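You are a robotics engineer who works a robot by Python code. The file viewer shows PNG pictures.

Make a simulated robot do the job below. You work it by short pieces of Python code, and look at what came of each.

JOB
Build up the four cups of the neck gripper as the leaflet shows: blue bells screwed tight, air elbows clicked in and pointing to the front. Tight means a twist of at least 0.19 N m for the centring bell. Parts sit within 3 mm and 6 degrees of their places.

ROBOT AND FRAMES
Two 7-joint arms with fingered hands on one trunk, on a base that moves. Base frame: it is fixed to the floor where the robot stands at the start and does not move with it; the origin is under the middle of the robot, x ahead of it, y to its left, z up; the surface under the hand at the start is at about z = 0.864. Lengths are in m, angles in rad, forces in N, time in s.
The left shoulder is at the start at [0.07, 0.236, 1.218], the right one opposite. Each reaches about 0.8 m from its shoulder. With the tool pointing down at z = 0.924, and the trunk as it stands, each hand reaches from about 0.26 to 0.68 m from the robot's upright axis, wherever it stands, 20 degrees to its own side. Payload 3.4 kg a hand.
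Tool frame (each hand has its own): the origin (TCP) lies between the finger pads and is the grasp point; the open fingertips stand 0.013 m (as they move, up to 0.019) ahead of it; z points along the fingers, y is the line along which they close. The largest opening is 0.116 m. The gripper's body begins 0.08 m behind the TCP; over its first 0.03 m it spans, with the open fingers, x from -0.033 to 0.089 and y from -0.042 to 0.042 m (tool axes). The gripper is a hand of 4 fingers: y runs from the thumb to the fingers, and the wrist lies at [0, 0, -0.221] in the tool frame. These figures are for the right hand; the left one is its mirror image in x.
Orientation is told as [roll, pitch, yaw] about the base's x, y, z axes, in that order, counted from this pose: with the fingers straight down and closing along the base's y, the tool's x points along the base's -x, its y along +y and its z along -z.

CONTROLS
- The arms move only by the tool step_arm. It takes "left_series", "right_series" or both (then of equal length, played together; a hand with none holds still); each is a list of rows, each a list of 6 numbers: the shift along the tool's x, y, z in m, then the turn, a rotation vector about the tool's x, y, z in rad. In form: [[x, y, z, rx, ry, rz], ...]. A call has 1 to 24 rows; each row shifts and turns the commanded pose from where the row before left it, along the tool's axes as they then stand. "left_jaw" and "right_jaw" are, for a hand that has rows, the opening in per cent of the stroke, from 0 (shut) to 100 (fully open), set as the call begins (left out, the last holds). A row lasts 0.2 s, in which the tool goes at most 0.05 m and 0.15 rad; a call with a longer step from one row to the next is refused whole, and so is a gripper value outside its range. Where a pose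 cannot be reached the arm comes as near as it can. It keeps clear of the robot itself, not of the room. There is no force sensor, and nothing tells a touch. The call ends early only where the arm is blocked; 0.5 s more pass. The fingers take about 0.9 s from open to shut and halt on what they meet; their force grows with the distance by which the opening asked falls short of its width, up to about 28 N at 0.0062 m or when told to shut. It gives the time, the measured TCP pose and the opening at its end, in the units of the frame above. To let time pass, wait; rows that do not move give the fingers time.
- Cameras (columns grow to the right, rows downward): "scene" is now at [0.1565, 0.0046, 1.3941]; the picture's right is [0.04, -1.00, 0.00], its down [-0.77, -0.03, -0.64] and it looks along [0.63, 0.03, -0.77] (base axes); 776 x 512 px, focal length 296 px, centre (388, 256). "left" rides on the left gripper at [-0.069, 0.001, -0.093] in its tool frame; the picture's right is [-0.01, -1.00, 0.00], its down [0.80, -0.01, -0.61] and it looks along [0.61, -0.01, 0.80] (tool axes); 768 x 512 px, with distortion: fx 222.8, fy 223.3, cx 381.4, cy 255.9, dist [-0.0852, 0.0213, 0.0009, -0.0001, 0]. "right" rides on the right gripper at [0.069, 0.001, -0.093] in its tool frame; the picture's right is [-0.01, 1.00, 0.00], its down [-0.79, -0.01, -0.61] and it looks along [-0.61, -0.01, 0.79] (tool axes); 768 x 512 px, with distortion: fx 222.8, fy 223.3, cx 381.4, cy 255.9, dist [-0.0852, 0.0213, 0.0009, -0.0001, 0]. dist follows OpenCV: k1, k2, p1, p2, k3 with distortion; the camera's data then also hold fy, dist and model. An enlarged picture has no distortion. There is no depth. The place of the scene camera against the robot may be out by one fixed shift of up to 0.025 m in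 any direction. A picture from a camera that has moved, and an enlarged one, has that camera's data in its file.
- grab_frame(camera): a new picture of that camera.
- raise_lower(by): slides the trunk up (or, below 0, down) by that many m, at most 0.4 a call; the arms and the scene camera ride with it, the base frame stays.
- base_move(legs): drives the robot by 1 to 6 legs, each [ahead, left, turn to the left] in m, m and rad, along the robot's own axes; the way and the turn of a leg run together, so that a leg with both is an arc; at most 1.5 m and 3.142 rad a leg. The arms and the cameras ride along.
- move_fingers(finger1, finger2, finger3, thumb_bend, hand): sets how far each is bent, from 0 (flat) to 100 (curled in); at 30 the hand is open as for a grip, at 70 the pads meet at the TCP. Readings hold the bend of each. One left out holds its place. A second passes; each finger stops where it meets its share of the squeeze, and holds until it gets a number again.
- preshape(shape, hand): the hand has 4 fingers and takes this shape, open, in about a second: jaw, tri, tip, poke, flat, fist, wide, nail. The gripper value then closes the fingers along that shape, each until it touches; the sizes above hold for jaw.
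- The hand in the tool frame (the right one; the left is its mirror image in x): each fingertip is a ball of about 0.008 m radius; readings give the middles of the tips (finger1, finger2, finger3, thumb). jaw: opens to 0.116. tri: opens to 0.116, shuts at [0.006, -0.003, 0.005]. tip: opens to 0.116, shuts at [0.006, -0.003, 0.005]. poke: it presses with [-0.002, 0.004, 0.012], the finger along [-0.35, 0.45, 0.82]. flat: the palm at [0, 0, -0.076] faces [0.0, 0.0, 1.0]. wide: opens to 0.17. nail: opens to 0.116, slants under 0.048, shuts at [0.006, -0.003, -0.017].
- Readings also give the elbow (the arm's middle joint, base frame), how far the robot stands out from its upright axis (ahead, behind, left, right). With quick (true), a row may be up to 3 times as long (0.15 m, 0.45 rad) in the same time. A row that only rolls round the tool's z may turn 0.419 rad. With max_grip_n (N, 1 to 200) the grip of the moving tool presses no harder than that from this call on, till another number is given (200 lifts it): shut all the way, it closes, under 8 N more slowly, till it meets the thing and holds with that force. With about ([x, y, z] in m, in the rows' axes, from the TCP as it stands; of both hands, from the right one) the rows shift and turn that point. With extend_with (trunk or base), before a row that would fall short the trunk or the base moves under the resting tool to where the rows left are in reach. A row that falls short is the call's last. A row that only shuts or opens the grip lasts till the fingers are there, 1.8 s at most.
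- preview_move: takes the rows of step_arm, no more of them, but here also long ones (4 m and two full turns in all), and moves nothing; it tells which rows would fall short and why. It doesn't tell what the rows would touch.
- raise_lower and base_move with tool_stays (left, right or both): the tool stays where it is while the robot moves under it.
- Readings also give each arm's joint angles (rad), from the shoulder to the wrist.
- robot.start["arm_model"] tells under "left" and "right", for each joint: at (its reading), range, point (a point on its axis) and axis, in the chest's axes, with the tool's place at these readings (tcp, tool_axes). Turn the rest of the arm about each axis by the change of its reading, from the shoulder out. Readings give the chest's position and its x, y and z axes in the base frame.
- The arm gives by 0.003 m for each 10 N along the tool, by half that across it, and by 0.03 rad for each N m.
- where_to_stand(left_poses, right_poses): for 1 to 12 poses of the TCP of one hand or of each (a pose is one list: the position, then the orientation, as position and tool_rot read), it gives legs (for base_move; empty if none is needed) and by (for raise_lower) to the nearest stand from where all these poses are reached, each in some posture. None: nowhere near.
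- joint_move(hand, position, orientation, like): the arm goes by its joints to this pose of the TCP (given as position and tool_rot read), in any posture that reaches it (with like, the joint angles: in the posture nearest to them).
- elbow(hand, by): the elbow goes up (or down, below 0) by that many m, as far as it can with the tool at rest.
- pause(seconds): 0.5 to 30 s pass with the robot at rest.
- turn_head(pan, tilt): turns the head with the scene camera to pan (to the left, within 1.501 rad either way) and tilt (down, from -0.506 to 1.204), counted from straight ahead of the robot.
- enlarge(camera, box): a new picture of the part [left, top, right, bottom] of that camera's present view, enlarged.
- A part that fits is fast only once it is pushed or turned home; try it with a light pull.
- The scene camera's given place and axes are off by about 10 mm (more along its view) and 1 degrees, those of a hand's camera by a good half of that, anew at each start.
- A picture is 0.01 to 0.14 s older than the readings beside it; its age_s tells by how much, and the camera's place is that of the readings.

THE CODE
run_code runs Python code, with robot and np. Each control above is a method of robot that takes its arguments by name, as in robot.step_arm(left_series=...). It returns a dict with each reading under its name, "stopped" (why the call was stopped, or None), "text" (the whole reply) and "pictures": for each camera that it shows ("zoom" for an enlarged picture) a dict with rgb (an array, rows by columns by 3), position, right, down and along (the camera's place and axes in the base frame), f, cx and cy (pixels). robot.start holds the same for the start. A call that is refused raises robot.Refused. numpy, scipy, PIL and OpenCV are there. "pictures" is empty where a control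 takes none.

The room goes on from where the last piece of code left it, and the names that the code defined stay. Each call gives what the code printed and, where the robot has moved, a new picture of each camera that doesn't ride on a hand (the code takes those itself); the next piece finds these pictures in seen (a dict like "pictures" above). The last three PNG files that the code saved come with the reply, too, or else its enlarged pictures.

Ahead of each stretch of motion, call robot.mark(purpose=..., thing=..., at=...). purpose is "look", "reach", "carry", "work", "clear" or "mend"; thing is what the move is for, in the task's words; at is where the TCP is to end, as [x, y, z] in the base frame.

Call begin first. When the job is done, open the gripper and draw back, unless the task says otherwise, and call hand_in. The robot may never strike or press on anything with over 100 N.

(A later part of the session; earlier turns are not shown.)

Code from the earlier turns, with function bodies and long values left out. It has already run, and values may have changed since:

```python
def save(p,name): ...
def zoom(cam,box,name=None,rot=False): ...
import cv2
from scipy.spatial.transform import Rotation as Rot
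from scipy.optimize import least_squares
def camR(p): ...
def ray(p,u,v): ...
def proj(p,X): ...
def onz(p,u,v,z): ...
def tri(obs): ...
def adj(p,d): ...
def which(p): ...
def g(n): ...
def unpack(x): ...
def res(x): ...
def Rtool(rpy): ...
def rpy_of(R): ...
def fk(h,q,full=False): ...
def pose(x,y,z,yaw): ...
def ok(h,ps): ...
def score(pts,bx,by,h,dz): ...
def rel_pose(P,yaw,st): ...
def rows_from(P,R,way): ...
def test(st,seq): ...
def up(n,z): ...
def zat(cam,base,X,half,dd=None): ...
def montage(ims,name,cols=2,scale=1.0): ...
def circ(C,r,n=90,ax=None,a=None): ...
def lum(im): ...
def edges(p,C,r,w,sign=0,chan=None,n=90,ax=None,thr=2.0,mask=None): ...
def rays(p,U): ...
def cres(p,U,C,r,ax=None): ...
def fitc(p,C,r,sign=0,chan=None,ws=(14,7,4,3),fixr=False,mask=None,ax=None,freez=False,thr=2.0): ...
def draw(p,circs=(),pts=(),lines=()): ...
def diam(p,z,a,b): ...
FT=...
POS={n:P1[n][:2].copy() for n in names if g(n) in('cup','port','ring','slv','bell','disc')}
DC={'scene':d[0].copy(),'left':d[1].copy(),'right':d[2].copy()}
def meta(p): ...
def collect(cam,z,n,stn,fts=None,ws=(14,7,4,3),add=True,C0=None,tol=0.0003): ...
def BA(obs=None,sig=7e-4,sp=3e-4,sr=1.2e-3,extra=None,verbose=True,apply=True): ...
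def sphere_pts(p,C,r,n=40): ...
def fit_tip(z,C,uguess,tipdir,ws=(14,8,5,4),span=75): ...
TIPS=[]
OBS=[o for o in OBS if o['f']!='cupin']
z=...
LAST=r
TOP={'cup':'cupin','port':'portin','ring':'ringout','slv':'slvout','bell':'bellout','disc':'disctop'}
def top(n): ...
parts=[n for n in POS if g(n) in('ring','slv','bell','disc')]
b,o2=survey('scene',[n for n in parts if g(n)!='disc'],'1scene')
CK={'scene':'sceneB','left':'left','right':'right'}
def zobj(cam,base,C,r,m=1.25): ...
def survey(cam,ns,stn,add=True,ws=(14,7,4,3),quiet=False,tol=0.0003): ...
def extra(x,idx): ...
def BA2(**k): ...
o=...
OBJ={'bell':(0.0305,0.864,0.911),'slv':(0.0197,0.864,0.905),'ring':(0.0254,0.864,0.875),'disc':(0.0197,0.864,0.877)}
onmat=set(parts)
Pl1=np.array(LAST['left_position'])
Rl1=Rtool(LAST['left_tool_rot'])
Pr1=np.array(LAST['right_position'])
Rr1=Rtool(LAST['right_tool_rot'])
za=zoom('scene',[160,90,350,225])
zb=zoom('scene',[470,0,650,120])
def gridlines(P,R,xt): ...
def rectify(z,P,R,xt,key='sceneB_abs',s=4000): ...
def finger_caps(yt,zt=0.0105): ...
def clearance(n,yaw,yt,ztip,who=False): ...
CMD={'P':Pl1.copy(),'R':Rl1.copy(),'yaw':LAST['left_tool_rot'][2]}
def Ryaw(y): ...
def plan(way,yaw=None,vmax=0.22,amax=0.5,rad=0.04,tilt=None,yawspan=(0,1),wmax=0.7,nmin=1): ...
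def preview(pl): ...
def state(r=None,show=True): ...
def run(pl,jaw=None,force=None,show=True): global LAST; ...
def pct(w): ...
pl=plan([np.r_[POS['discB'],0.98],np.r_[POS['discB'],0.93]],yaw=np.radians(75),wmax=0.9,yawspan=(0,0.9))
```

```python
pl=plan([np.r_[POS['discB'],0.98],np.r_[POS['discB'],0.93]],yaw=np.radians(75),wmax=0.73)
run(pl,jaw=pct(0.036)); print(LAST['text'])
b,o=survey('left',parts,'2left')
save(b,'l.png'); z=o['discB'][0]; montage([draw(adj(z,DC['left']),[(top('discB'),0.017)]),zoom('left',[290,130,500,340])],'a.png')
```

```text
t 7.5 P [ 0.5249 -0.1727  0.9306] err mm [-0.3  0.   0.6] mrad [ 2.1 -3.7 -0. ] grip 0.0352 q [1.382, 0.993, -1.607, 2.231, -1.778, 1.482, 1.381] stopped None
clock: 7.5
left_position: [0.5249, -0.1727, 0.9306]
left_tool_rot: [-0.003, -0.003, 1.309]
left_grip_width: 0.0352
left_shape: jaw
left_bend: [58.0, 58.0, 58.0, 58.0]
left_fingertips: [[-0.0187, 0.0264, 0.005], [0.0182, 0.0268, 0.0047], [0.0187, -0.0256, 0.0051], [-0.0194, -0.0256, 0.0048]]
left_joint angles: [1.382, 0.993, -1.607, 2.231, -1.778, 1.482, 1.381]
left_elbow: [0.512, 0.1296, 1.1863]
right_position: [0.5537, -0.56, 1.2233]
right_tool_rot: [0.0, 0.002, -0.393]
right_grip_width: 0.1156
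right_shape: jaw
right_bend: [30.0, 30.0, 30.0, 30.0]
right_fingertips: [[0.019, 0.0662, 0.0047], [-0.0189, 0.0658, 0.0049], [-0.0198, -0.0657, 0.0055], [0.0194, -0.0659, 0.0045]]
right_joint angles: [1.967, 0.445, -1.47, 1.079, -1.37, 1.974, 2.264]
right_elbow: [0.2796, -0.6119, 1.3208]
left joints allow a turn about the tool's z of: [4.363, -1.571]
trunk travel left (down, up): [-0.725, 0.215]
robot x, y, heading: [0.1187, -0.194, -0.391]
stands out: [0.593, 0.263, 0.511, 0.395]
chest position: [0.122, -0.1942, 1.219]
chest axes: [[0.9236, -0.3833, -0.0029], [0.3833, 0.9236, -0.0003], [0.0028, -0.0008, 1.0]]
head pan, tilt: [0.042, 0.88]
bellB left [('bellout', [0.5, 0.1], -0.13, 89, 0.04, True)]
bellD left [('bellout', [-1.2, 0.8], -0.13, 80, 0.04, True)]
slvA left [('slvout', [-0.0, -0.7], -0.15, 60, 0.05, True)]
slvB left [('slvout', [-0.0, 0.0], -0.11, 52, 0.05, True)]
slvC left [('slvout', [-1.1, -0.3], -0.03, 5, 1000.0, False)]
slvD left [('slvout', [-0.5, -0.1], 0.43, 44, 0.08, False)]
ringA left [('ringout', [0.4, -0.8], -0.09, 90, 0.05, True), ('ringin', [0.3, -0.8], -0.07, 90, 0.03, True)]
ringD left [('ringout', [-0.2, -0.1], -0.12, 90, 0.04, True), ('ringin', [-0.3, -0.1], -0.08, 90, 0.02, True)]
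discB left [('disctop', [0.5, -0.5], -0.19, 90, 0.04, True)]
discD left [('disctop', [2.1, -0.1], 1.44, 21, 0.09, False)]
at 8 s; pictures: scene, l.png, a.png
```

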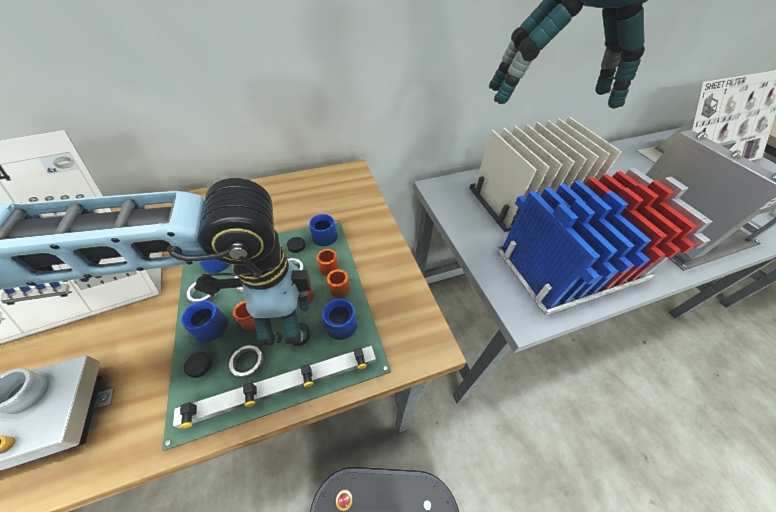

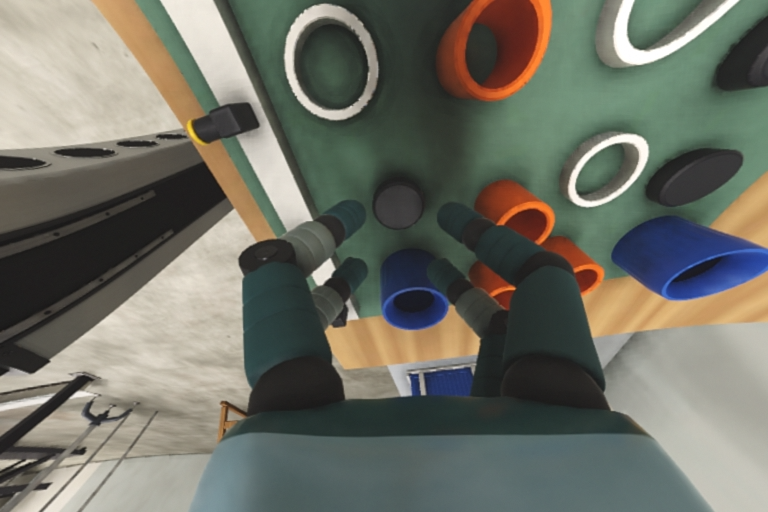

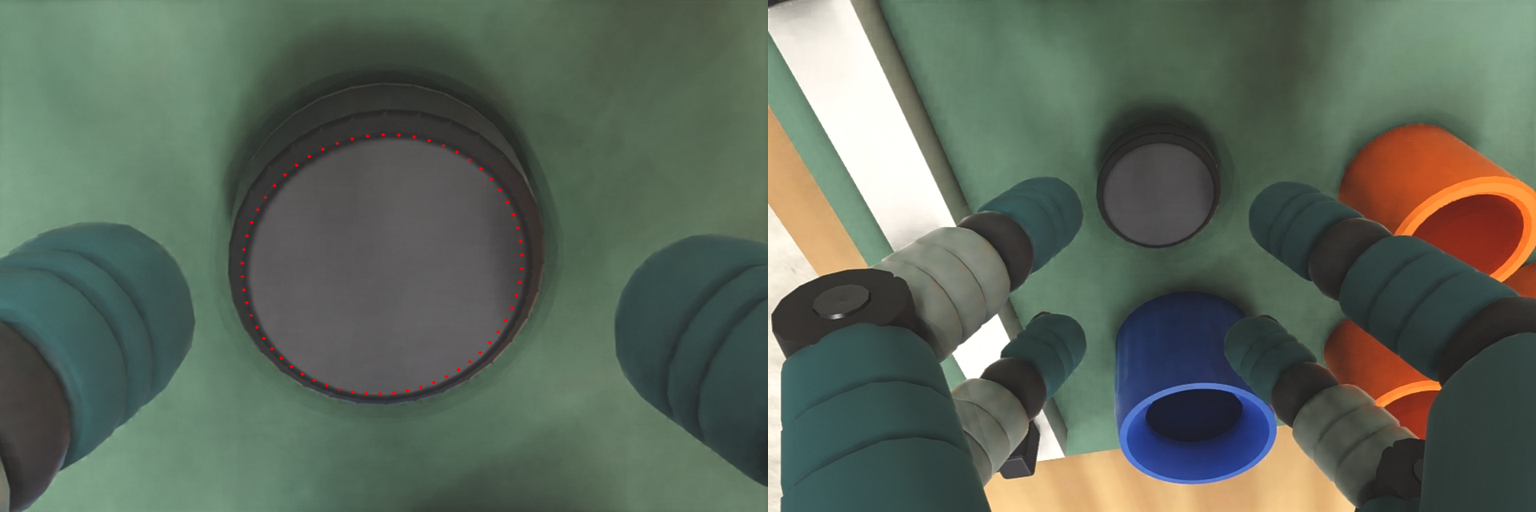

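```python
def add_tips(z,P,R,tips,span=55):
    q=adj(z,DC['left']);pts=[]
    for t in tips:
        C=P+R@np.array(t); dirn=R@np.array([0,-np.sign(t[1])*0.45,0.9]); uc,E=fit_tip(q,C,proj(q,C)[0],dirn,span=span,ws=(8,5,4)); print('tip',np.round((uc-proj(q,C)[0])/q['f']*np.linalg.norm(C-q['position'])*1e3,2)); pts+=list(E)
        TIPS.append(('left',meta(z),C,uc,None))
    return draw(q,pts=pts)
P,R=state()
zt=zoom('left',[300,180,500,310])
im=add_tips(zt,P,R,[[-0.019,0.026,0.005],[0.019,0.026,0.005],[0.019,-0.026,0.005],[-0.019,-0.026,0.005]])
x,idx,sd=BA2()
def stcam(z,stn,cam='left'): return adj(z,DC[cam]+x[idx['s',stn]])
print(x[idx['s','2left']])
q=stcam(o['discB'][0],'2left'); q2=stcam(o['ringD'][0],'2left')
zd=FT['disctop'][2]
ims=[im,draw(q,[(top('discB'),0.017),(np.r_[POS['discB'],zd-0.0025],0.0196,(0,255,0)),(np.r_[POS['discB'],zd-0.0095],0.0196,(0,0,255))]),draw(q2,[(top('ringD'),0.0254),(np.r_[POS['ringD'],FT['ringout'][2]-0.010],0.0254,(0,0,255)),(np.r_[POS['ringD'],FT['ringout'][2]-0.010],0.0203,(0,0,255))]),
 rectify(zoom('left',[200,170,580,420]),P,R,-0.019,key='left')]
montage(ims,'a.png'); print(POS['discB'])
```

```text
t 7.5 P [ 0.5249 -0.1727  0.9306] err mm [-0.3  0.   0.6] mrad [ 2.1 -3.7 -0. ] grip 0.0352 q [1.382, 0.993, -1.607, 2.231, -1.778, 1.482, 1.381] stopped None
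tip [-1.21  0.61]
tip [-1.09 -0.51]
tip [-1.87 -0.93]
tip [-2.02  0.38]
left [-0.0091 -0.0003 -0.0036 -0.0005 -0.004  -0.0114] +- [0.0002 0.0002 0.0003 0.0009 0.0012 0.0014]
right [-0.002   0.0016  0.001  -0.0024  0.0029 -0.0003] +- [0.0004 0.0003 0.0004 0.0014 0.0016 0.0015]
scene [-0.0145  0.0163  0.0198 -0.01    0.0115 -0.0144] +- [0.0008 0.0006 0.0006 0.0014 0.0016 0.0013]
sceneB [ 0.0026  0.0018 -0.0015  0.0004  0.0026  0.0012] +- [0.0008 0.0007 0.0007 0.0015 0.0018 0.0018]
z {'bell': (0.91, 0.0004), 'cup': (0.9491, 0.0005), 'disc': (0.8766, 0.0005), 'port': (0.9322, 0.0005), 'ring': (0.8742, 0.0005), 'slv': (0.9037, 0.0004)}
r {'bellout': 0.02713, 'cupin': 0.02107, 'disctop': 0.01696, 'portin': 0.00486, 'ringin': 0.02035, 'ringout': 0.02541, 'slvout': 0.01971}
odo [ 0.0001 -0.0002  0.0013] rms mrad 0.142 worst [('2left', 'ringA', 'ringout', 0.34), ('0right', 'bellD', 'bellout', 0.36), ('2left', 'discB', 'disctop', 0.48)]
[-0.0003  0.0003 -0.0002 -0.     -0.0003  0.0011]
[ 0.526  -0.1733]
at 8 s; pictures: a.png
```

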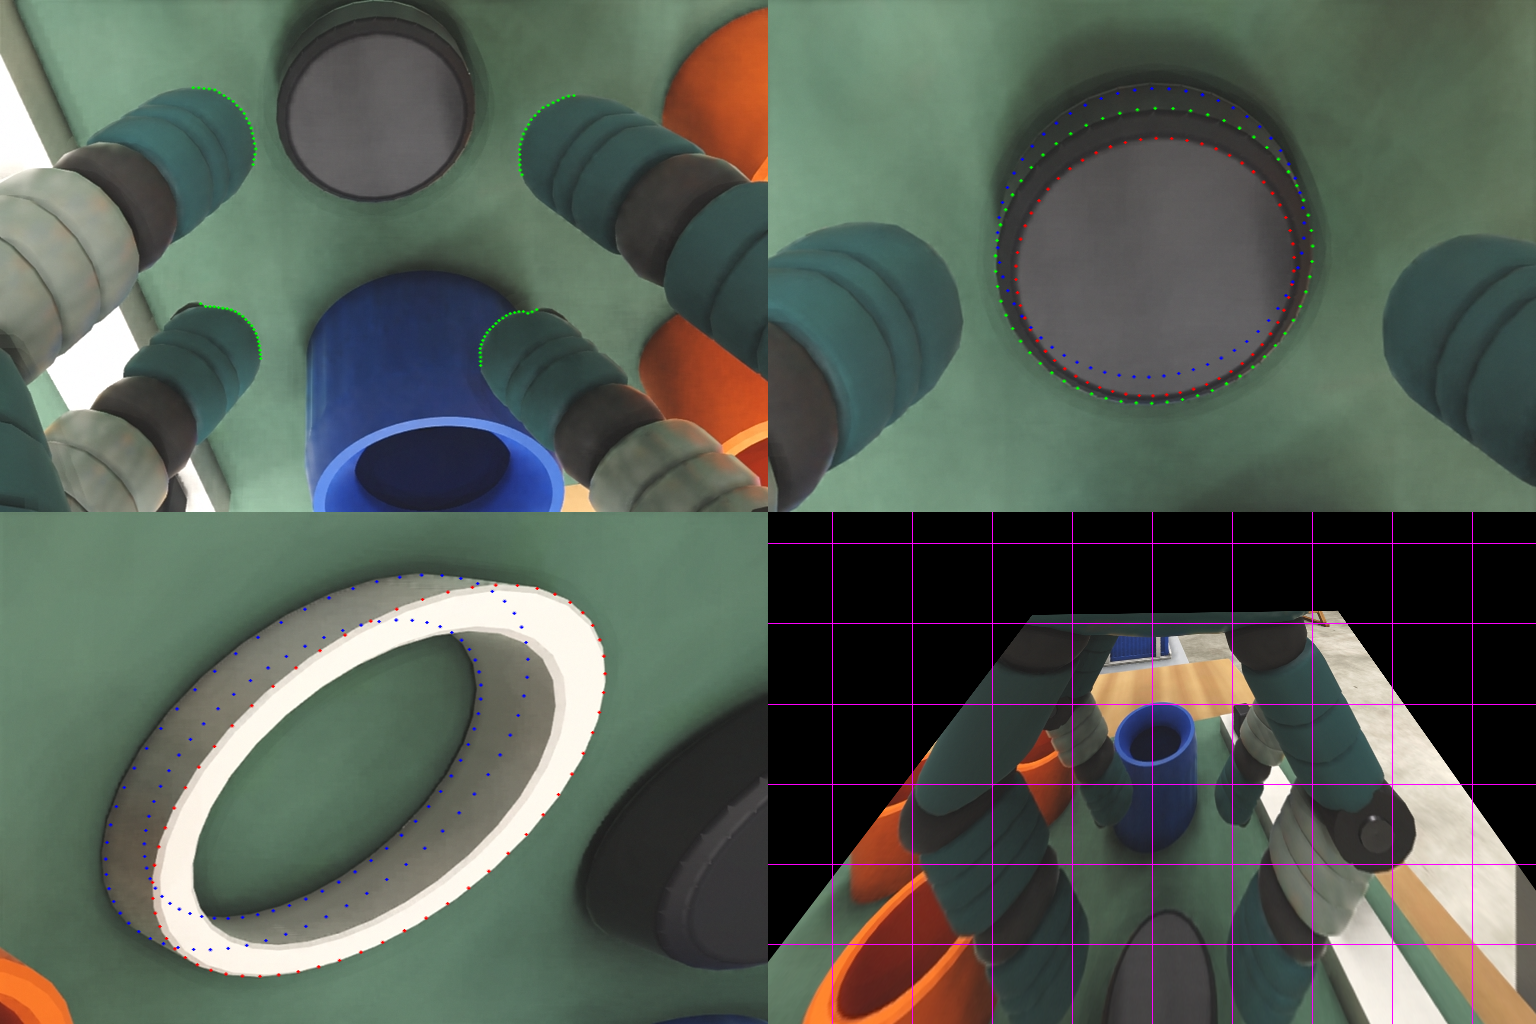

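```python
def hold(n=1): return [(CMD['P'].copy(),CMD['R'].copy(),CMD['yaw'])]*n
def grip(jaw,force=None): return run(hold(1),jaw=jaw,force=force)
def tipfit(r=None):
    t=np.array((r or LAST)['left_fingertips']); s=least_squares(lambda v:np.hypot(t[:,0]-v[0],t[:,1]-v[1])-v[2],[0,0,0.03]); return s.x[:2],s.x[2]-0.008,t[:,2].mean()
run(plan([np.r_[POS['discB']+[0.0002,0],0.8772]],vmax=0.08,amax=0.2))
z0=zoom('left',[335,190,470,300]); Pa,Ra=state(show=False)
grip(0,10); print(LAST['left_fingertips'],LAST['left_bend'],tipfit())
z1=zoom('left',[335,190,470,300]); Pb,Rb=state(show=False)
ims=[]
for z,P,R in((z0,Pa,Ra),(z1,Pb,Rb)):
    q=adj(z,DC['left']); C,rr,U,e=fitc(q,top('discB'),0.0169,-1); print(C,rr,len(U),e,'tool',R.T@(C-P)); ims.append(draw(q,[(C,rr)],U))
montage(ims,'a.png')
```

```text
t 9.2 P [ 0.5245 -0.1731  0.8785] err mm [-1.7  0.2  1.3] mrad [ 2.1 -3.7 -0. ] grip 0.0352 q [1.281, 0.96, -1.672, 2.162, -1.909, 1.388, 1.375] stopped None
t 10.7 P [ 0.5243 -0.1731  0.8788] err mm [-1.9  0.2  1.6] mrad [ 2.1 -3.7 -0. ] grip 0.0 q [1.281, 0.96, -1.672, 2.164, -1.909, 1.388, 1.377] stopped None
[[-0.0188, 0.0084, 0.0051], [0.0195, 0.008, 0.0061], [0.0176, -0.0057, 0.0049], [-0.0188, -0.0065, 0.0057]] [70.0, 70.0, 71.0, 70.0] (array([-0.0002,  0.0022]), np.float64(0.012040233658546416), np.float64(0.005450000000000001))
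[ 0.526  -0.1733  0.8766] 0.0169 3 1 tool [-0.0002 -0.0015  0.0019]
[ 0.5258 -0.173   0.8766] 0.016733340585667864 9 0.00011508227303125824 tool [-0.0005 -0.0014  0.0022]
at 11 s; pictures: scene, a.png
```

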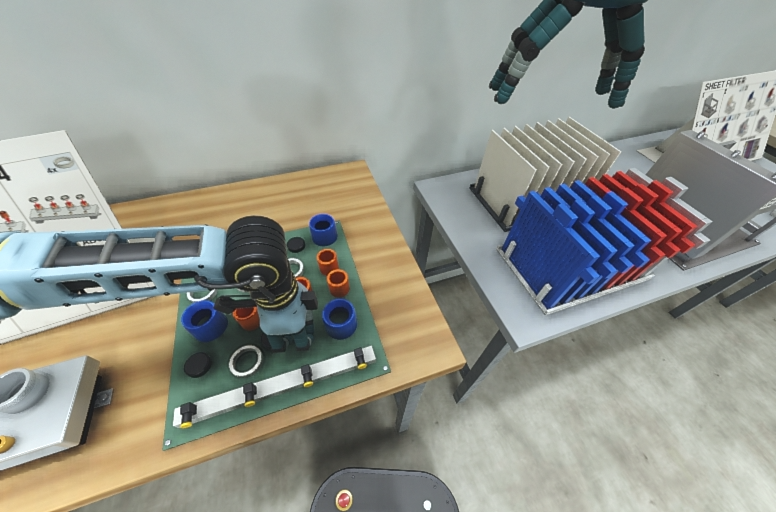

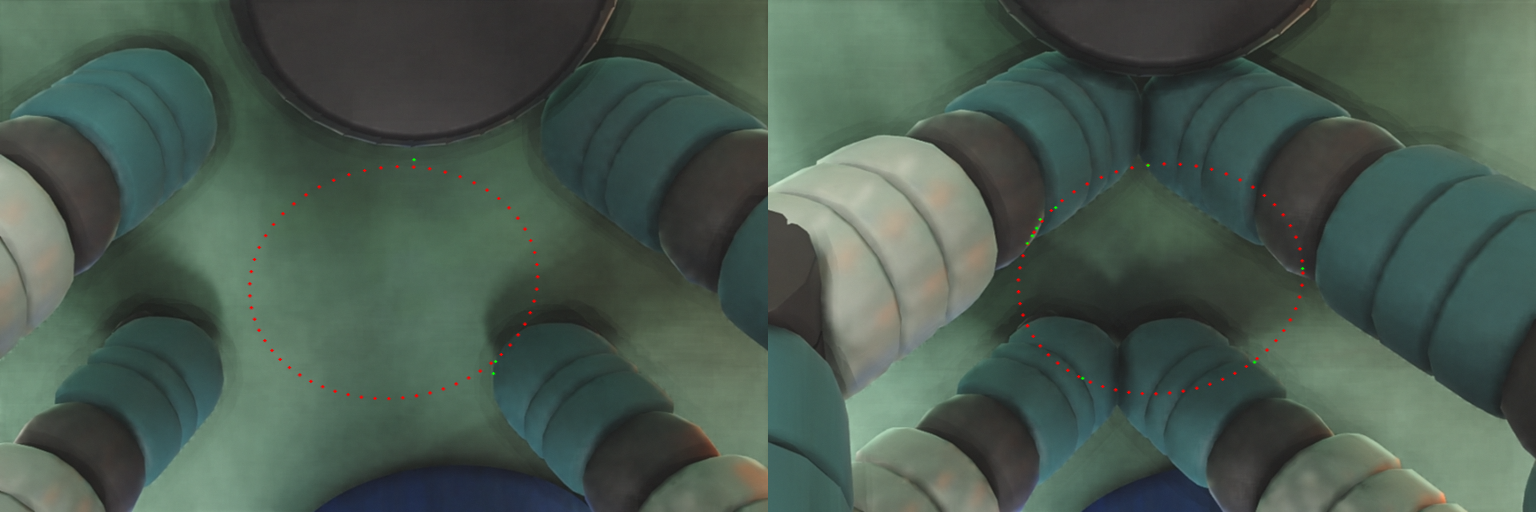

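```python
b=robot.grab_frame(camera='left')['pictures']['left']; q=adj(b,DC['left'])
im=draw(q,[(top(n),FT[TOP[g(n)]][1]) for n in parts if np.linalg.norm(POS[n]-POS['discB'])<0.15])
zs=zoom('scene',[225,285,360,375]); qs_=adj(zs,DC['sceneB_abs'])
zz=zoom('left',[300,110,500,260])
montage([im,draw(qs_,[(top('discB'),0.017),(top('ringA'),0.0254)]),zz,o['discB'][0]],'a.png')
```

```text
at 11 s; pictures: a.png
```

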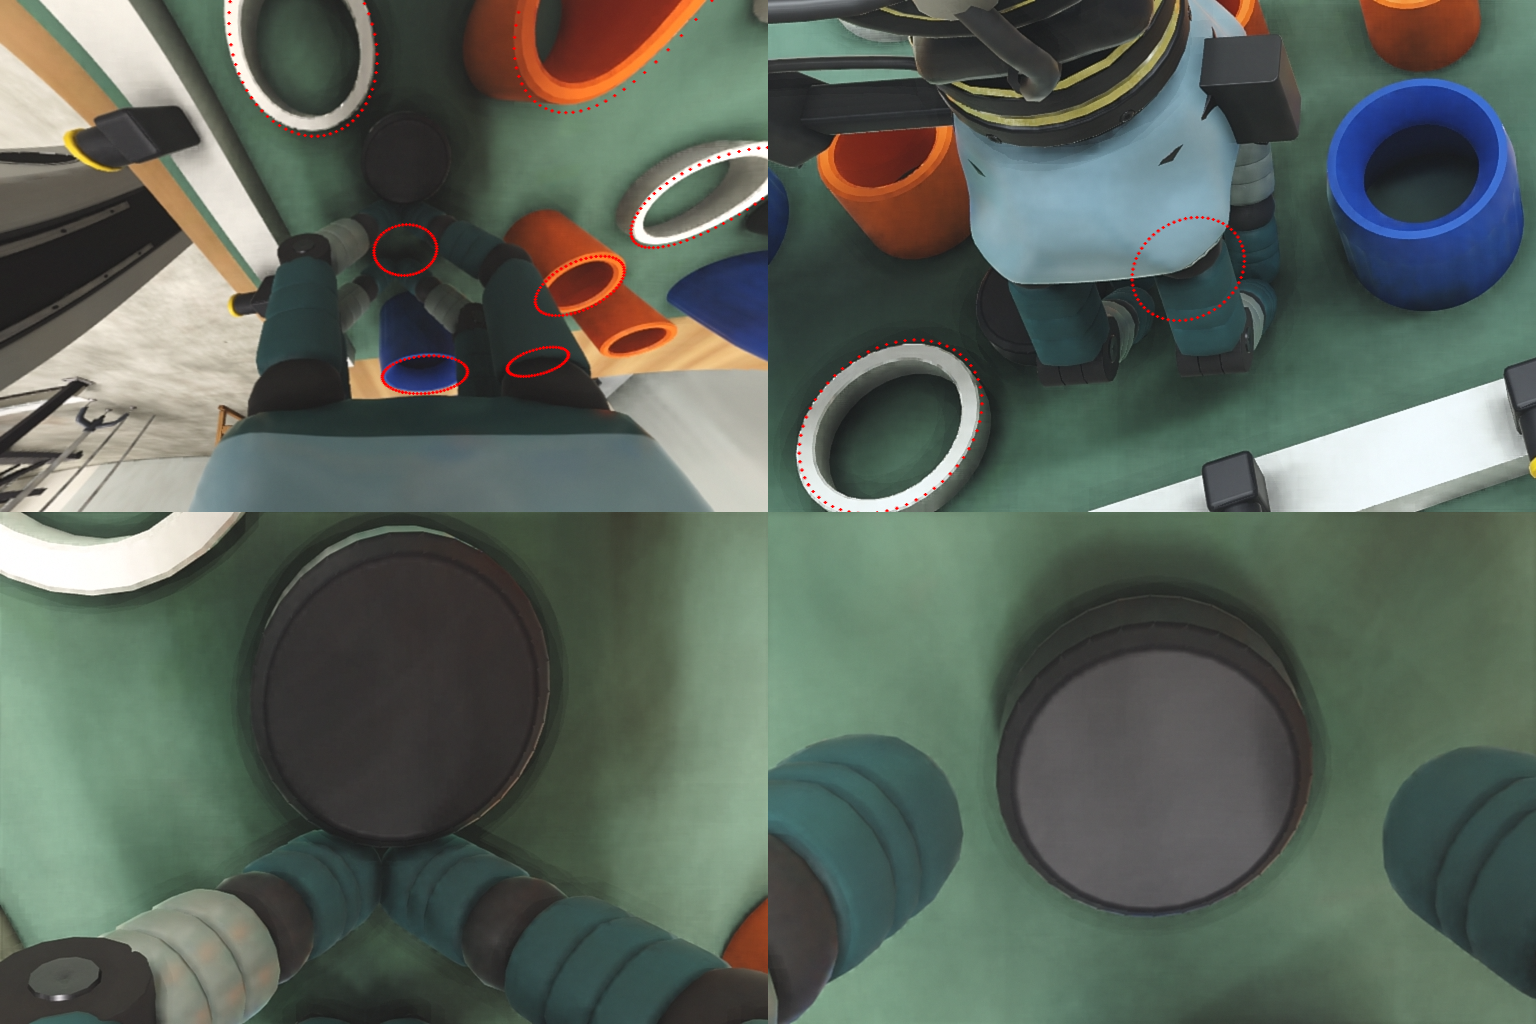

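```python
old=POS['discB'].copy()
q=adj(zz,DC['left']); C,rr,U,e=fitc(q,onz(q,402,180,0.8766),0.0169,0,ws=(20,10,5,3)); print('disc',C,rr,len(U),e,C[:2]-old)
ims=[draw(q,[(C,rr)],U)]
b,o3=survey('left',['ringA','ringD','slvA','slvB','slvD','bellB'],'3left',add=False,ws=(24,12,6,3))
b,o4=survey('scene',['ringA','slvA','slvD','slvC','bellB','bellA','ringB','bellD'],'3scene',add=False)
for n in('ringA','slvA'):
    z,rs=o3[n]; ims.append(draw(adj(z,DC['left']),[(top(n),FT[TOP[g(n)]][1])],rs[0][3]))
z,rs=o4['ringA']; ims.append(draw(adj(z,DC['sceneB_abs']),[(top('ringA'),0.0254)],rs[0][3]))
montage(ims,'a.png')
print(LAST['text'])
```

```text
disc [ 0.5356 -0.1276  0.8766] 0.018176926433927938 67 0.00013592910080031964 [0.0096 0.0457]
ringA left [('ringout', [-0.2, 1.9], 0.01, 59, 0.06, True), ('ringin', [-0.3, 1.9], -0.01, 63, 0.04, True)]
ringD left [('ringout', [-0.3, 2.4], 0.03, 72, 0.07, True), ('ringin', [-0.5, 2.4], -0.08, 90, 0.06, True)]
slvB left [('slvout', [-0.2, 1.9], 0.38, 55, 0.1, False)]
slvD left [('slvout', [-0.6, 2.9], -0.13, 58, 0.04, True)]
bellB left [('bellout', [0.1, 2.5], -0.06, 69, 0.03, True)]
ringA scene [('ringout', [-1.0, 0.8], -0.02, 89, 0.07, True), ('ringin', [-1.0, 0.8], -0.01, 90, 0.04, True)]
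slvA scene [('slvout', [-0.9, 0.7], 0.03, 40, 0.08, True)]
slvD scene [('slvout', [-0.9, 0.8], -0.02, 85, 0.04, True)]
slvC scene [('slvout', [-0.9, 0.9], -0.02, 85, 0.04, True)]
bellB scene [('bellout', [-0.8, 0.8], -0.04, 88, 0.03, True)]
bellA scene [('bellout', [-1.1, 0.7], -0.05, 78, 0.07, True)]
ringB scene [('ringout', [-1.2, 0.8], -0.06, 47, 0.08, True), ('ringin', [-0.8, 0.6], 0.29, 49, 0.1, True)]
bellD scene [('bellout', [-1.0, 1.0], 0.12, 89, 0.1, True)]
Traceback (most recent call last):
  File "code30", line 8, in <module>
    z,rs=o3[n]; ims.append(draw(adj(z,DC['left']),[(top(n),FT[TOP[g(n)]][1])],rs[0][3]))
         ~~^^^
KeyError: 'slvA'
at 11 s; pictures: 378_zoom.png, 379_zoom.png, 380_zoom.png
```

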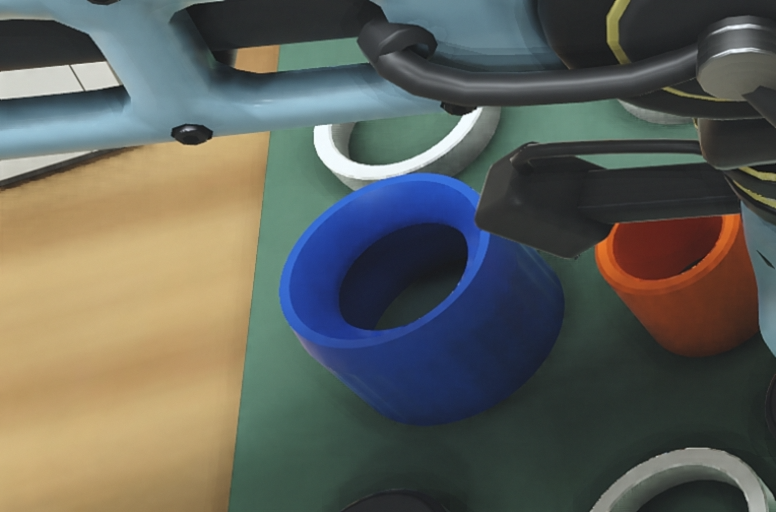

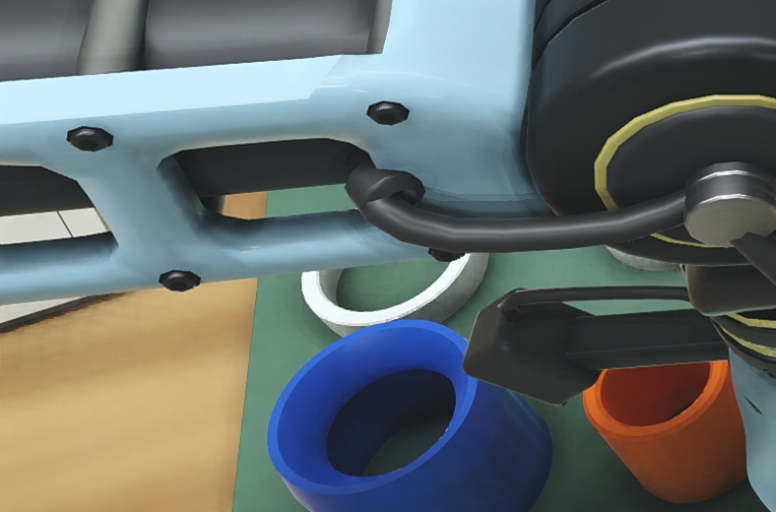

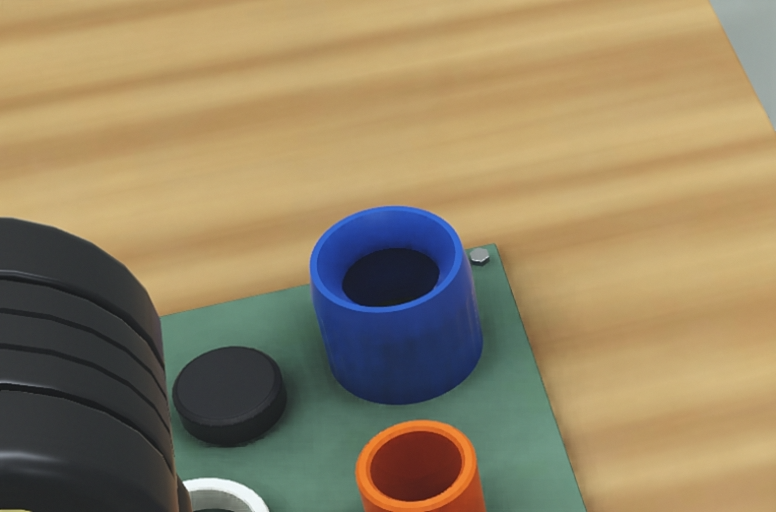

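```python
q=adj(zz,DC['left']); C,rr,U,e=fitc(q,[0.5356,-0.1276,0.8766],0.0167,0,ws=(5,4,3)); print(C,rr,len(U),e)
montage([draw(q,[(C,rr)],U)],'a.png',cols=1)
POS['discB']=C[:2]-[-0.0003,0.002]
OBS=[o_ for o_ in OBS if o_['n']!='discB']
def clearance(n,yaw,yt,ztip,who=False):
    best=(1,None)
    c,s_=np.cos(yaw),np.sin(yaw)
    for (y,z),r in finger_caps(yt,0.005):
        h=ztip+0.005-z
        for sx in(-1,1):
            for sy in(-1,1):
                l=np.array([sx*0.019,sy*y]); p=POS[n]+[c*l[0]-s_*l[1],s_*l[0]+c*l[1]]
                for m in onmat:
                    if m==n: continue
                    R_,z0,z1=OBJ[g(m)]
                    if g(m)=='bell' and h>0.9: R_=0.0285
                    dd=np.hypot(max(np.linalg.norm(p-POS[m])-R_,0),max(h-z1,0))-r
                    if dd<best[0]: best=(dd,m)
    return best if who else best[0]
print('      ',list(range(0,180,10)))
for n in ('discA','discB','discC','discD'):
    print(n,[int(round(1e3*clearance(n,np.radians(a),0.025,0.873))) for a in range(0,180,10)])
print([clearance('discB',np.radians(a),0.025,0.873,True) for a in (30,40,60,110,120,130)])
```

```text
[ 0.535  -0.1283  0.8766] 0.017321124438822257 74 0.00011817474855306491
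       [0, 10, 20, 30, 40, 50, 60, 70, 80, 90, 100, 110, 120, 130, 140, 150, 160, 170]
discA [13, 8, 2, -4, -9, -9, -9, -8, -5, -9, -9, -9, -6, -1, 6, 12, 16, 16]
discB [-8, -8, -4, 0, -3, -7, -8, -8, -8, -9, -9, -9, -6, -7, -9, -9, -9, -8]
discC [10, 7, 6, 5, 7, 10, 14, 10, 7, 5, 6, 8, 11, 10, 8, 7, 8, 12]
discD [-9, -9, -9, -9, -9, -9, -8, -1, 4, 1, 0, 0, 2, -1, -7, -9, -9, -9]
[(np.float64(-5.5411659034901306e-05), 'ringA'), (np.float64(-0.002803130036471129), 'ringA'), (np.float64(-0.008), 'ringA'), (np.float64(-0.0091), 'slvA'), (np.float64(-0.006138881701032696), 'slvA'), (np.float64(-0.006594075912527374), 'slvA')]
at 11 s; pictures: a.png
```

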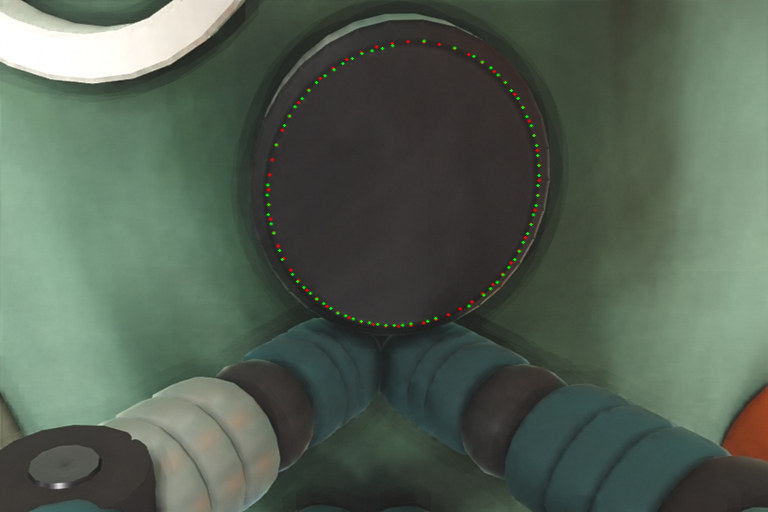

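```python
def clear2(n,yaw,yt,ztip,off=(0,0),own=True):
    best=1
    c,s_=np.cos(yaw),np.sin(yaw)
    for (y,z),r in finger_caps(yt,0.005):
        h=ztip+0.005-z
        for sx in(-1,1):
            for sy in(-1,1):
                l=np.array([sx*0.019,sy*y]); p=POS[n]+off+np.array([c*l[0]-s_*l[1],s_*l[0]+c*l[1]])
                for m in onmat:
                    if m==n and not own: continue
                    R_,z0,z1=OBJ[g(m)]
                    if g(m)=='bell' and h>0.9: R_=0.0285
                    best=min(best,np.hypot(max(np.linalg.norm(p-POS[m])-R_,0),max(h-z1,0))-r)
    return best
out=[(clear2('discB',np.radians(a),yt,0.873,(ox,oy)),a,yt,ox,oy) for a in range(26,40,2) for yt in(0.023,0.024,0.025) for ox in(-0.001,0,0.001) for oy in(-0.001,0,0.001)]
out.sort(reverse=True);print(np.array(out[:5]))
_,a,yt,ox,oy=out[0]
robot.mark(purpose='mend',thing='black disc',at=[*map(float,POS['discB']),0.878])
p0=CMD['P'].copy()
pl=plan([p0+[0,-0.002,0.052],np.r_[POS['discB'],0.945],np.r_[POS['discB'],0.915]],yaw=np.radians(a),wmax=0.73,yawspan=(0.2,0.9),rad=0.02)
print(len(pl),preview(pl)); print(np.array([np.r_[p,np.degrees(y)] for p,R,y in pl]))
```

```text
[[ 0.0014 32.      0.024   0.001  -0.001 ]
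 [ 0.0012 32.      0.023   0.001   0.    ]
 [ 0.0011 30.      0.023   0.     -0.001 ]
 [ 0.0011 32.      0.023   0.     -0.001 ]
 [ 0.0011 32.      0.024   0.001   0.    ]]
12 every row is in reach
[[ 0.5262 -0.1734  0.8799 75.    ]
 [ 0.5262 -0.1737  0.8879 75.    ]
 [ 0.5262 -0.1742  0.8995 74.3732]
 [ 0.5262 -0.1745  0.9112 70.914 ]
 [ 0.5267 -0.1723  0.9226 65.1914]
 [ 0.5283 -0.165   0.9315 58.0758]
 [ 0.5304 -0.1546  0.9364 50.4379]
 [ 0.5326 -0.1437  0.9398 43.1481]
 [ 0.5347 -0.1332  0.9367 37.0773]
 [ 0.5353 -0.1303  0.9257 33.0958]
 [ 0.5353 -0.1303  0.9177 32.    ]
 [ 0.5353 -0.1303  0.915  32.    ]]
at 11 s; pictures: scene
```

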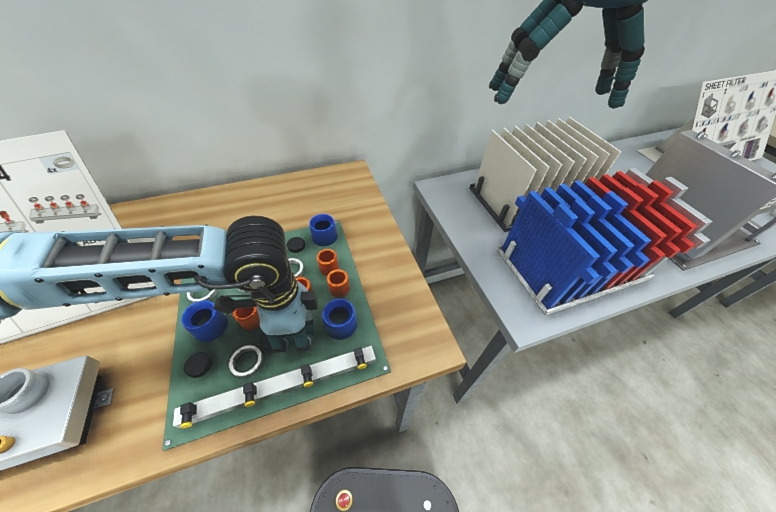

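```python
pl=plan([p0+[0,-0.002,0.052],np.r_[POS['discB'],0.94],np.r_[POS['discB']+[0.001,-0.001],0.905]],yaw=np.radians(32),wmax=0.73,yawspan=(0.2,0.85),rad=0.02)
run(pl,jaw=pct(0.0325)); print(LAST['left_fingertips'])
b,o=survey('left',parts,'4left',add=False)
q=adj(b,DC['left']); z=o['discB'][0]
montage([b,draw(adj(z,DC['left']),[(top('discB'),0.017)],o['discB'][1][0][3])],'a.png')
```

```text
t 13.6 P [ 0.5356 -0.132   0.9071] err mm [-0.7 -0.7  2.1] mrad [-3.1 -0.7 -0.5] grip 0.0328 q [1.365, 1.148, -1.67, 2.255, -1.824, 1.4, 0.513] stopped None
[[-0.0189, 0.0238, 0.0039], [0.0192, 0.0239, 0.0048], [0.0182, -0.024, 0.0051], [-0.0191, -0.0241, 0.0049]]
bellB left [('bellout', [1.4, -2.9], 2.4, 7, 1000.0, False)]
slvA left [('slvout', [0.0, 0.8], -0.1, 90, 0.03, True)]
slvB left [('slvout', [-0.0, 1.3], -0.1, 90, 0.07, True)]
slvC left [('slvout', [-0.0, 1.9], -0.15, 67, 0.06, True)]
ringA left [('ringout', [0.2, 0.8], -0.08, 48, 0.06, True), ('ringin', [0.3, 0.8], -0.06, 49, 0.07, True)]
discA left [('disctop', [0.1, 0.6], 0.07, 90, 0.07, True)]
discB left [('disctop', [-0.1, 1.3], 0.03, 79, 0.07, True)]
at 14 s; pictures: scene, a.png
```

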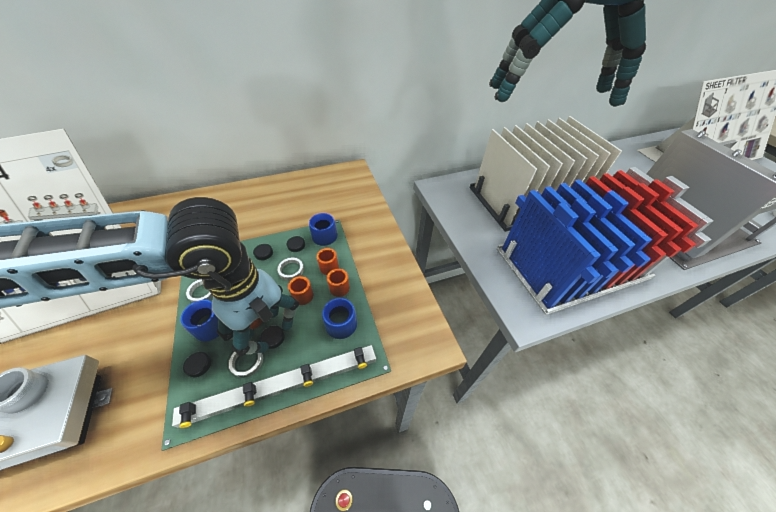

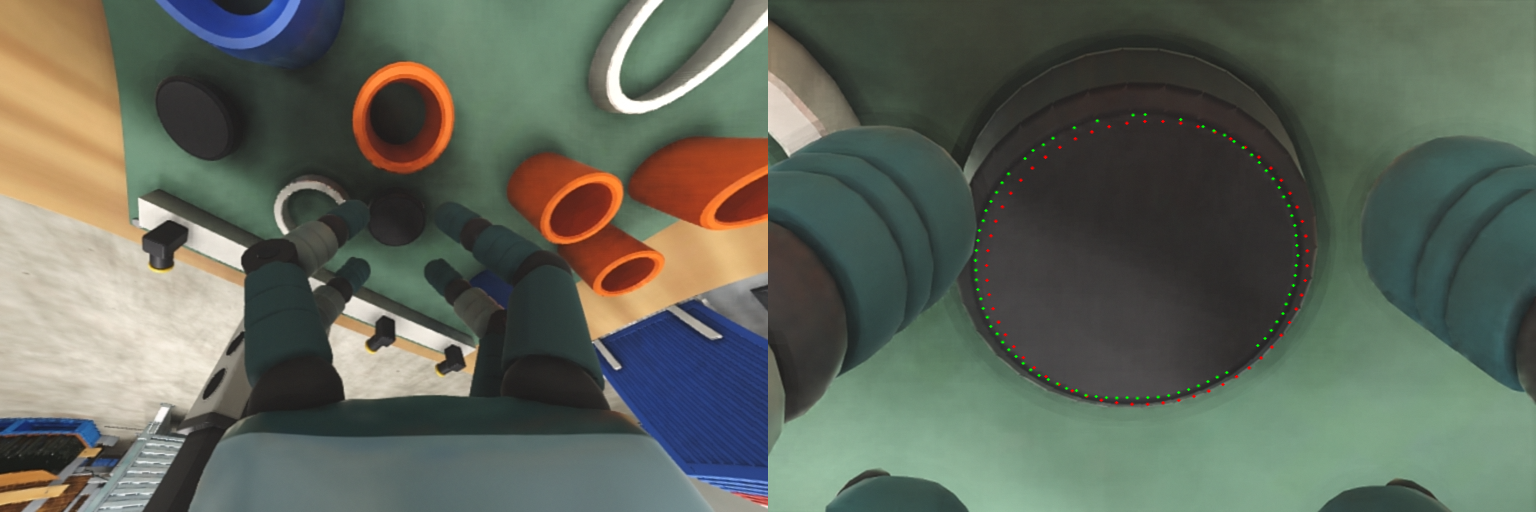

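```python
def resect(o,skip=(),cam='left',verbose=True):
    L=[(meta(z),U[::2],n,f) for n,(z,rs) in o.items() if n not in skip for f,C,rr,U,e,good in rs if good]
    def rs_(v):
        r=[]
        for p,U,n,f in L:
            q=adj(p,DC[CK[cam]]+v); C=np.r_[POS[n],FT[f][2]]; r+=list(cres(q,U,C,FT[f][1])/np.linalg.norm(C-q['position'])/1.2e-3)
        return np.r_[r,v/np.r_[[1e-3]*3,[3e-3]*3]]
    s=least_squares(rs_,np.zeros(6),loss='soft_l1',x_scale=1e-3); v=s.x
    p=L[0][0]; q0=adj(p,DC[CK[cam]]);q1=adj(p,DC[CK[cam]]+v)
    dR=camR(q1)@camR(q0).T
    def fix(X): return q1['position']+dR@(np.array(X)-q0['position'])
    return v,fix,dR
v,fix,dR=resect(o3); print('st3 true-read mm',(fix([0.5243,-0.1731,0.8788])-[0.5243,-0.1731,0.8788])*1e3,Rot.from_matrix(dR).as_rotvec()*1e3)
P,R=state(); v,fix,dR=resect(o,skip=['discB']); print('st4',(fix(P)-P)*1e3,Rot.from_matrix(dR).as_rotvec()*1e3)
Pt=fix(P); Cd=fix(o['discB'][1][0][1]); print(Pt,Cd)
q=adj(o['discB'][0],DC['left']+v); C,rr,U,e=fitc(q,top('discB'),0.0169,-1); print(C,rr)
```

```text
st3 true-read mm [ 0.1287 -1.9471  0.1639] [-1.2418 -0.3361 -1.7565]
t 13.6 P [ 0.5356 -0.132   0.9071] err mm [-0.7 -0.7  2.1] mrad [-3.1 -0.7 -0.5] grip 0.0328 q [1.365, 1.148, -1.67, 2.255, -1.824, 1.4, 0.513] stopped None
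st4 [-0.0249 -0.7468  0.4247] [-1.3658  0.0865 -0.1561]
[ 0.5356 -0.1327  0.9075] [ 0.5352 -0.1297  0.877 ]
[ 0.535  -0.1299  0.8766] 0.01705694774043867
at 14 s; pictures: none, as the robot has not moved
```

```python
POS['discB']=C[:2].copy()
p0=CMD['P'].copy(); dl=np.array([-0.0001,0.0021,-0.0297])
run(plan([p0+[dl[0],dl[1],-0.012],p0+dl],vmax=0.05,amax=0.15,rad=0.005))
HB=[335,190,470,300]
def in_hand(r,zt,sign=-1,chan=None,box=None,ws=(24,12,6,4,3),c0=(0,0),name=None,fixr=False,freez=False):
    """circle of radius r near tool height zt, in the tool frame"""
    z=zoom('left',box or HB); P,R=state(show=False); q=adj(z,DC['left'])
    C,rr,U,e=fitc(q,P+R@[c0[0],c0[1],zt],r,sign,chan,ws=ws,ax=R,fixr=fixr,freez=freez)
    ct=R.T@(C-P); print('in hand mm',np.round(ct*1e3,2),'r',round(rr*1e3,2),len(U),round(e*1e3,3))
    return ct,rr,draw(q,[(C,rr,None,R)],U),(z,U)
ct,rr,im,_=in_hand(0.0169,0.0012,0)
b,o=survey('left',['slvA','slvB','slvC','discA','ringA'],'5left',add=False); P,R=state(); v,fix,dR=resect(o); print(fix(P))
montage([im,b],'a.png')
```

```text
t 14.8 P [ 0.5351 -0.1293  0.8777] err mm [-1.1 -0.1  2.4] mrad [-3.1 -0.7 -0.5] grip 0.033 q [1.347, 1.131, -1.747, 2.218, -1.885, 1.328, 0.515] stopped None
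in hand mm [ 0.55 -0.92  1.2 ] r 17.48 84 0.118
slvA left [('slvout', [0.6, 0.2], 0.16, 90, 0.03, True)]
slvB left [('slvout', [0.9, -0.7], 0.17, 66, 0.05, True)]
slvC left [('slvout', [0.9, -1.2], 0.13, 58, 0.05, True)]
discA left [('disctop', [0.1, 0.8], 0.3, 55, 0.05, False)]
ringA left [('ringout', [-0.8, 0.8], 0.14, 54, 0.09, True), ('ringin', [-0.8, 0.8], 0.14, 48, 0.05, True)]
t 14.8 P [ 0.5351 -0.1293  0.8777] err mm [-1.1 -0.1  2.4] mrad [-3.1 -0.7 -0.5] grip 0.033 q [1.347, 1.131, -1.747, 2.218, -1.885, 1.328, 0.515] stopped None
[ 0.5346 -0.1297  0.8766]
at 15 s; pictures: scene, a.png
```

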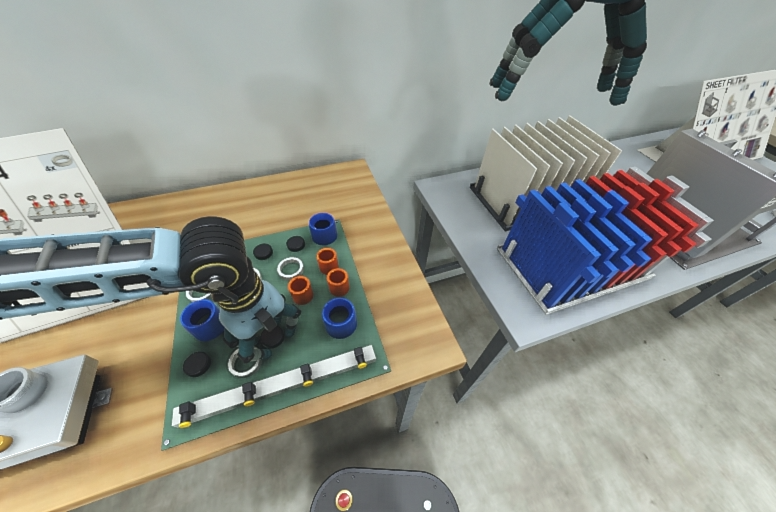

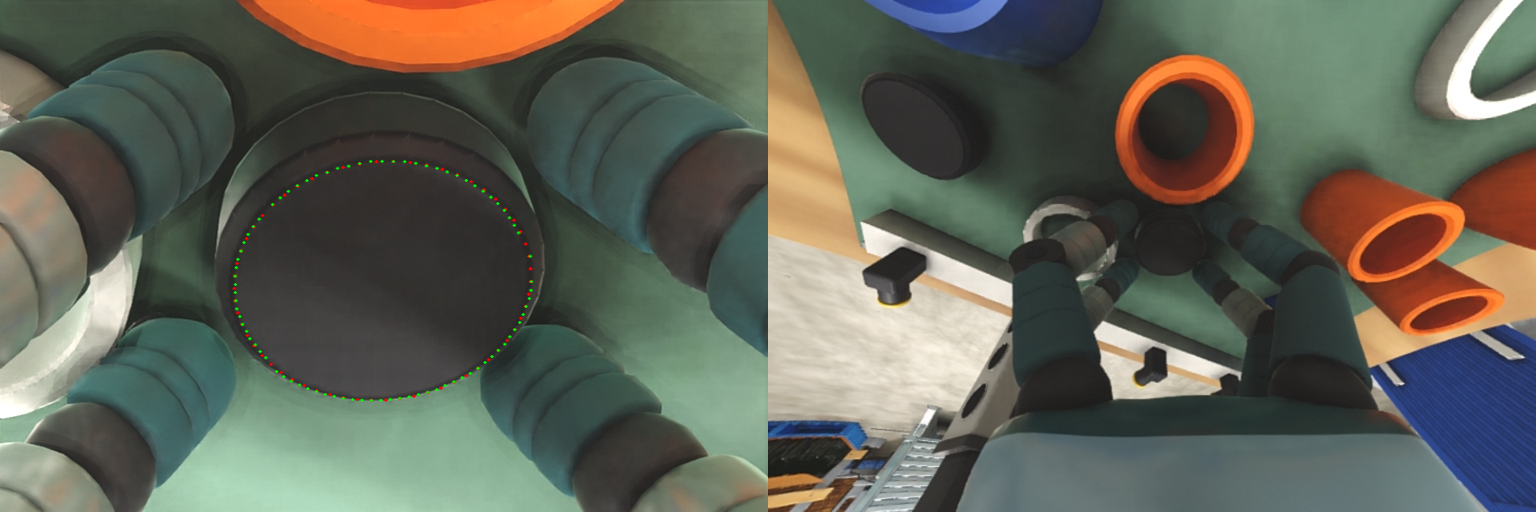

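```python
zpre=zoom('left',HB)
grip(0,10); print(LAST['left_fingertips'],LAST['left_bend'],tipfit())
ct,rr,im,_=in_hand(0.0173,0.0,0,ws=(12,6,4,3))
montage([zpre,im],'a.png')
```

```text
t 15.7 P [ 0.5355 -0.1279  0.8785] err mm [-0.7  1.3  3.2] mrad [-4.6 -4.  -1.5] grip 0.0199 q [1.349, 1.131, -1.745, 2.218, -1.885, 1.328, 0.513] stopped None
[[-0.0191, 0.0203, 0.0055], [0.0185, 0.0244, 0.0049], [0.0191, -0.0186, 0.0051], [-0.0193, -0.0179, 0.0054]] [62.0, 59.0, 63.0, 64.0] (array([0.0011, 0.002 ]), np.float64(0.01986818571604536), np.float64(0.0052250000000000005))
in hand mm [ 0.79  0.12 -0.  ] r 17.8 67 0.079
at 16 s; pictures: scene, a.png
```

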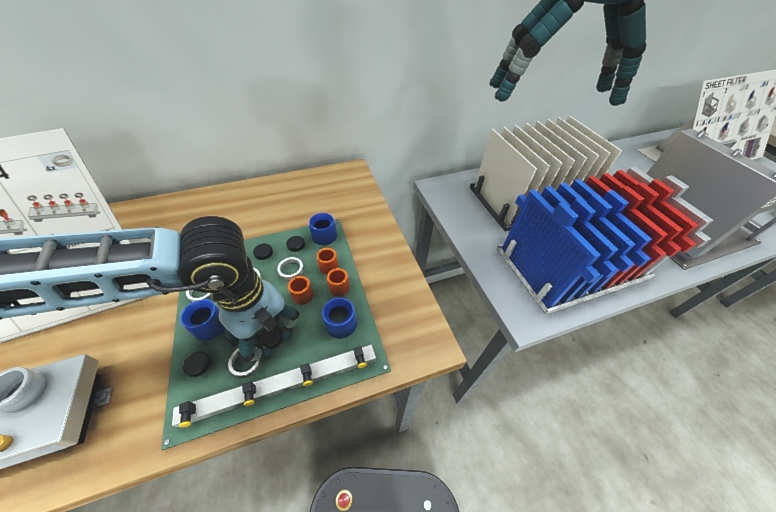

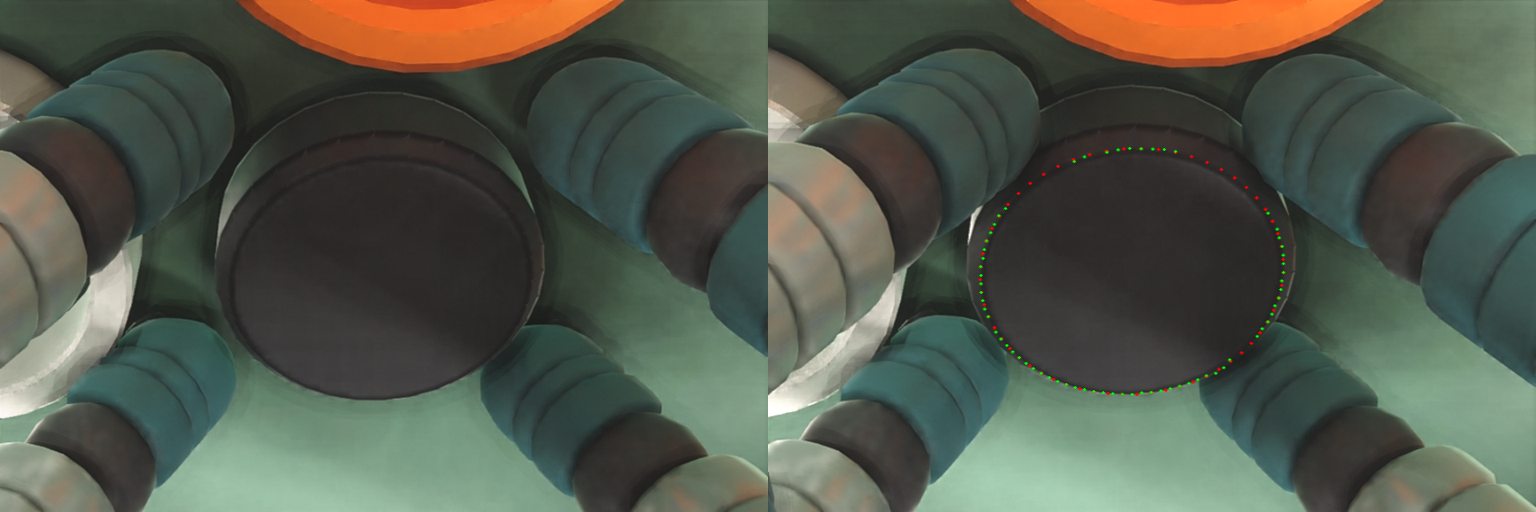

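```python
robot.mark(purpose='carry',thing='black disc',at=[*map(float,POS['cup1']),0.963])
run(plan([CMD['P']+[0,0,0.045]],vmax=0.08,amax=0.2)); print(LAST['left_fingertips'],LAST['left_bend'],tipfit())
ct,rr,im,_=in_hand(0.0173,0.0,0,ws=(12,6,4,3))
b=robot.grab_frame(camera='left')['pictures']['left']
montage([b,im],'a.png')
```

```text
t 17.2 P [ 0.5343 -0.1295  0.9215] err mm [-1.9 -0.3  1.2] mrad [-4.8 -1.8  0.5] grip 0.0192 q [1.419, 1.166, -1.672, 2.278, -1.78, 1.422, 0.51] stopped None
[[-0.0195, 0.0129, 0.0028], [0.0194, 0.0183, 0.0036], [0.0198, -0.0101, 0.0022], [-0.018, -0.0141, 0.0034]] [67.0, 64.0, 69.0, 64.0] (array([0.0006, 0.0022]), np.float64(0.015765083264447897), np.float64(0.003))
in hand mm [-0.63  1.38 -0.  ] r 17.81 60 0.164
at 17 s; pictures: scene, a.png
```

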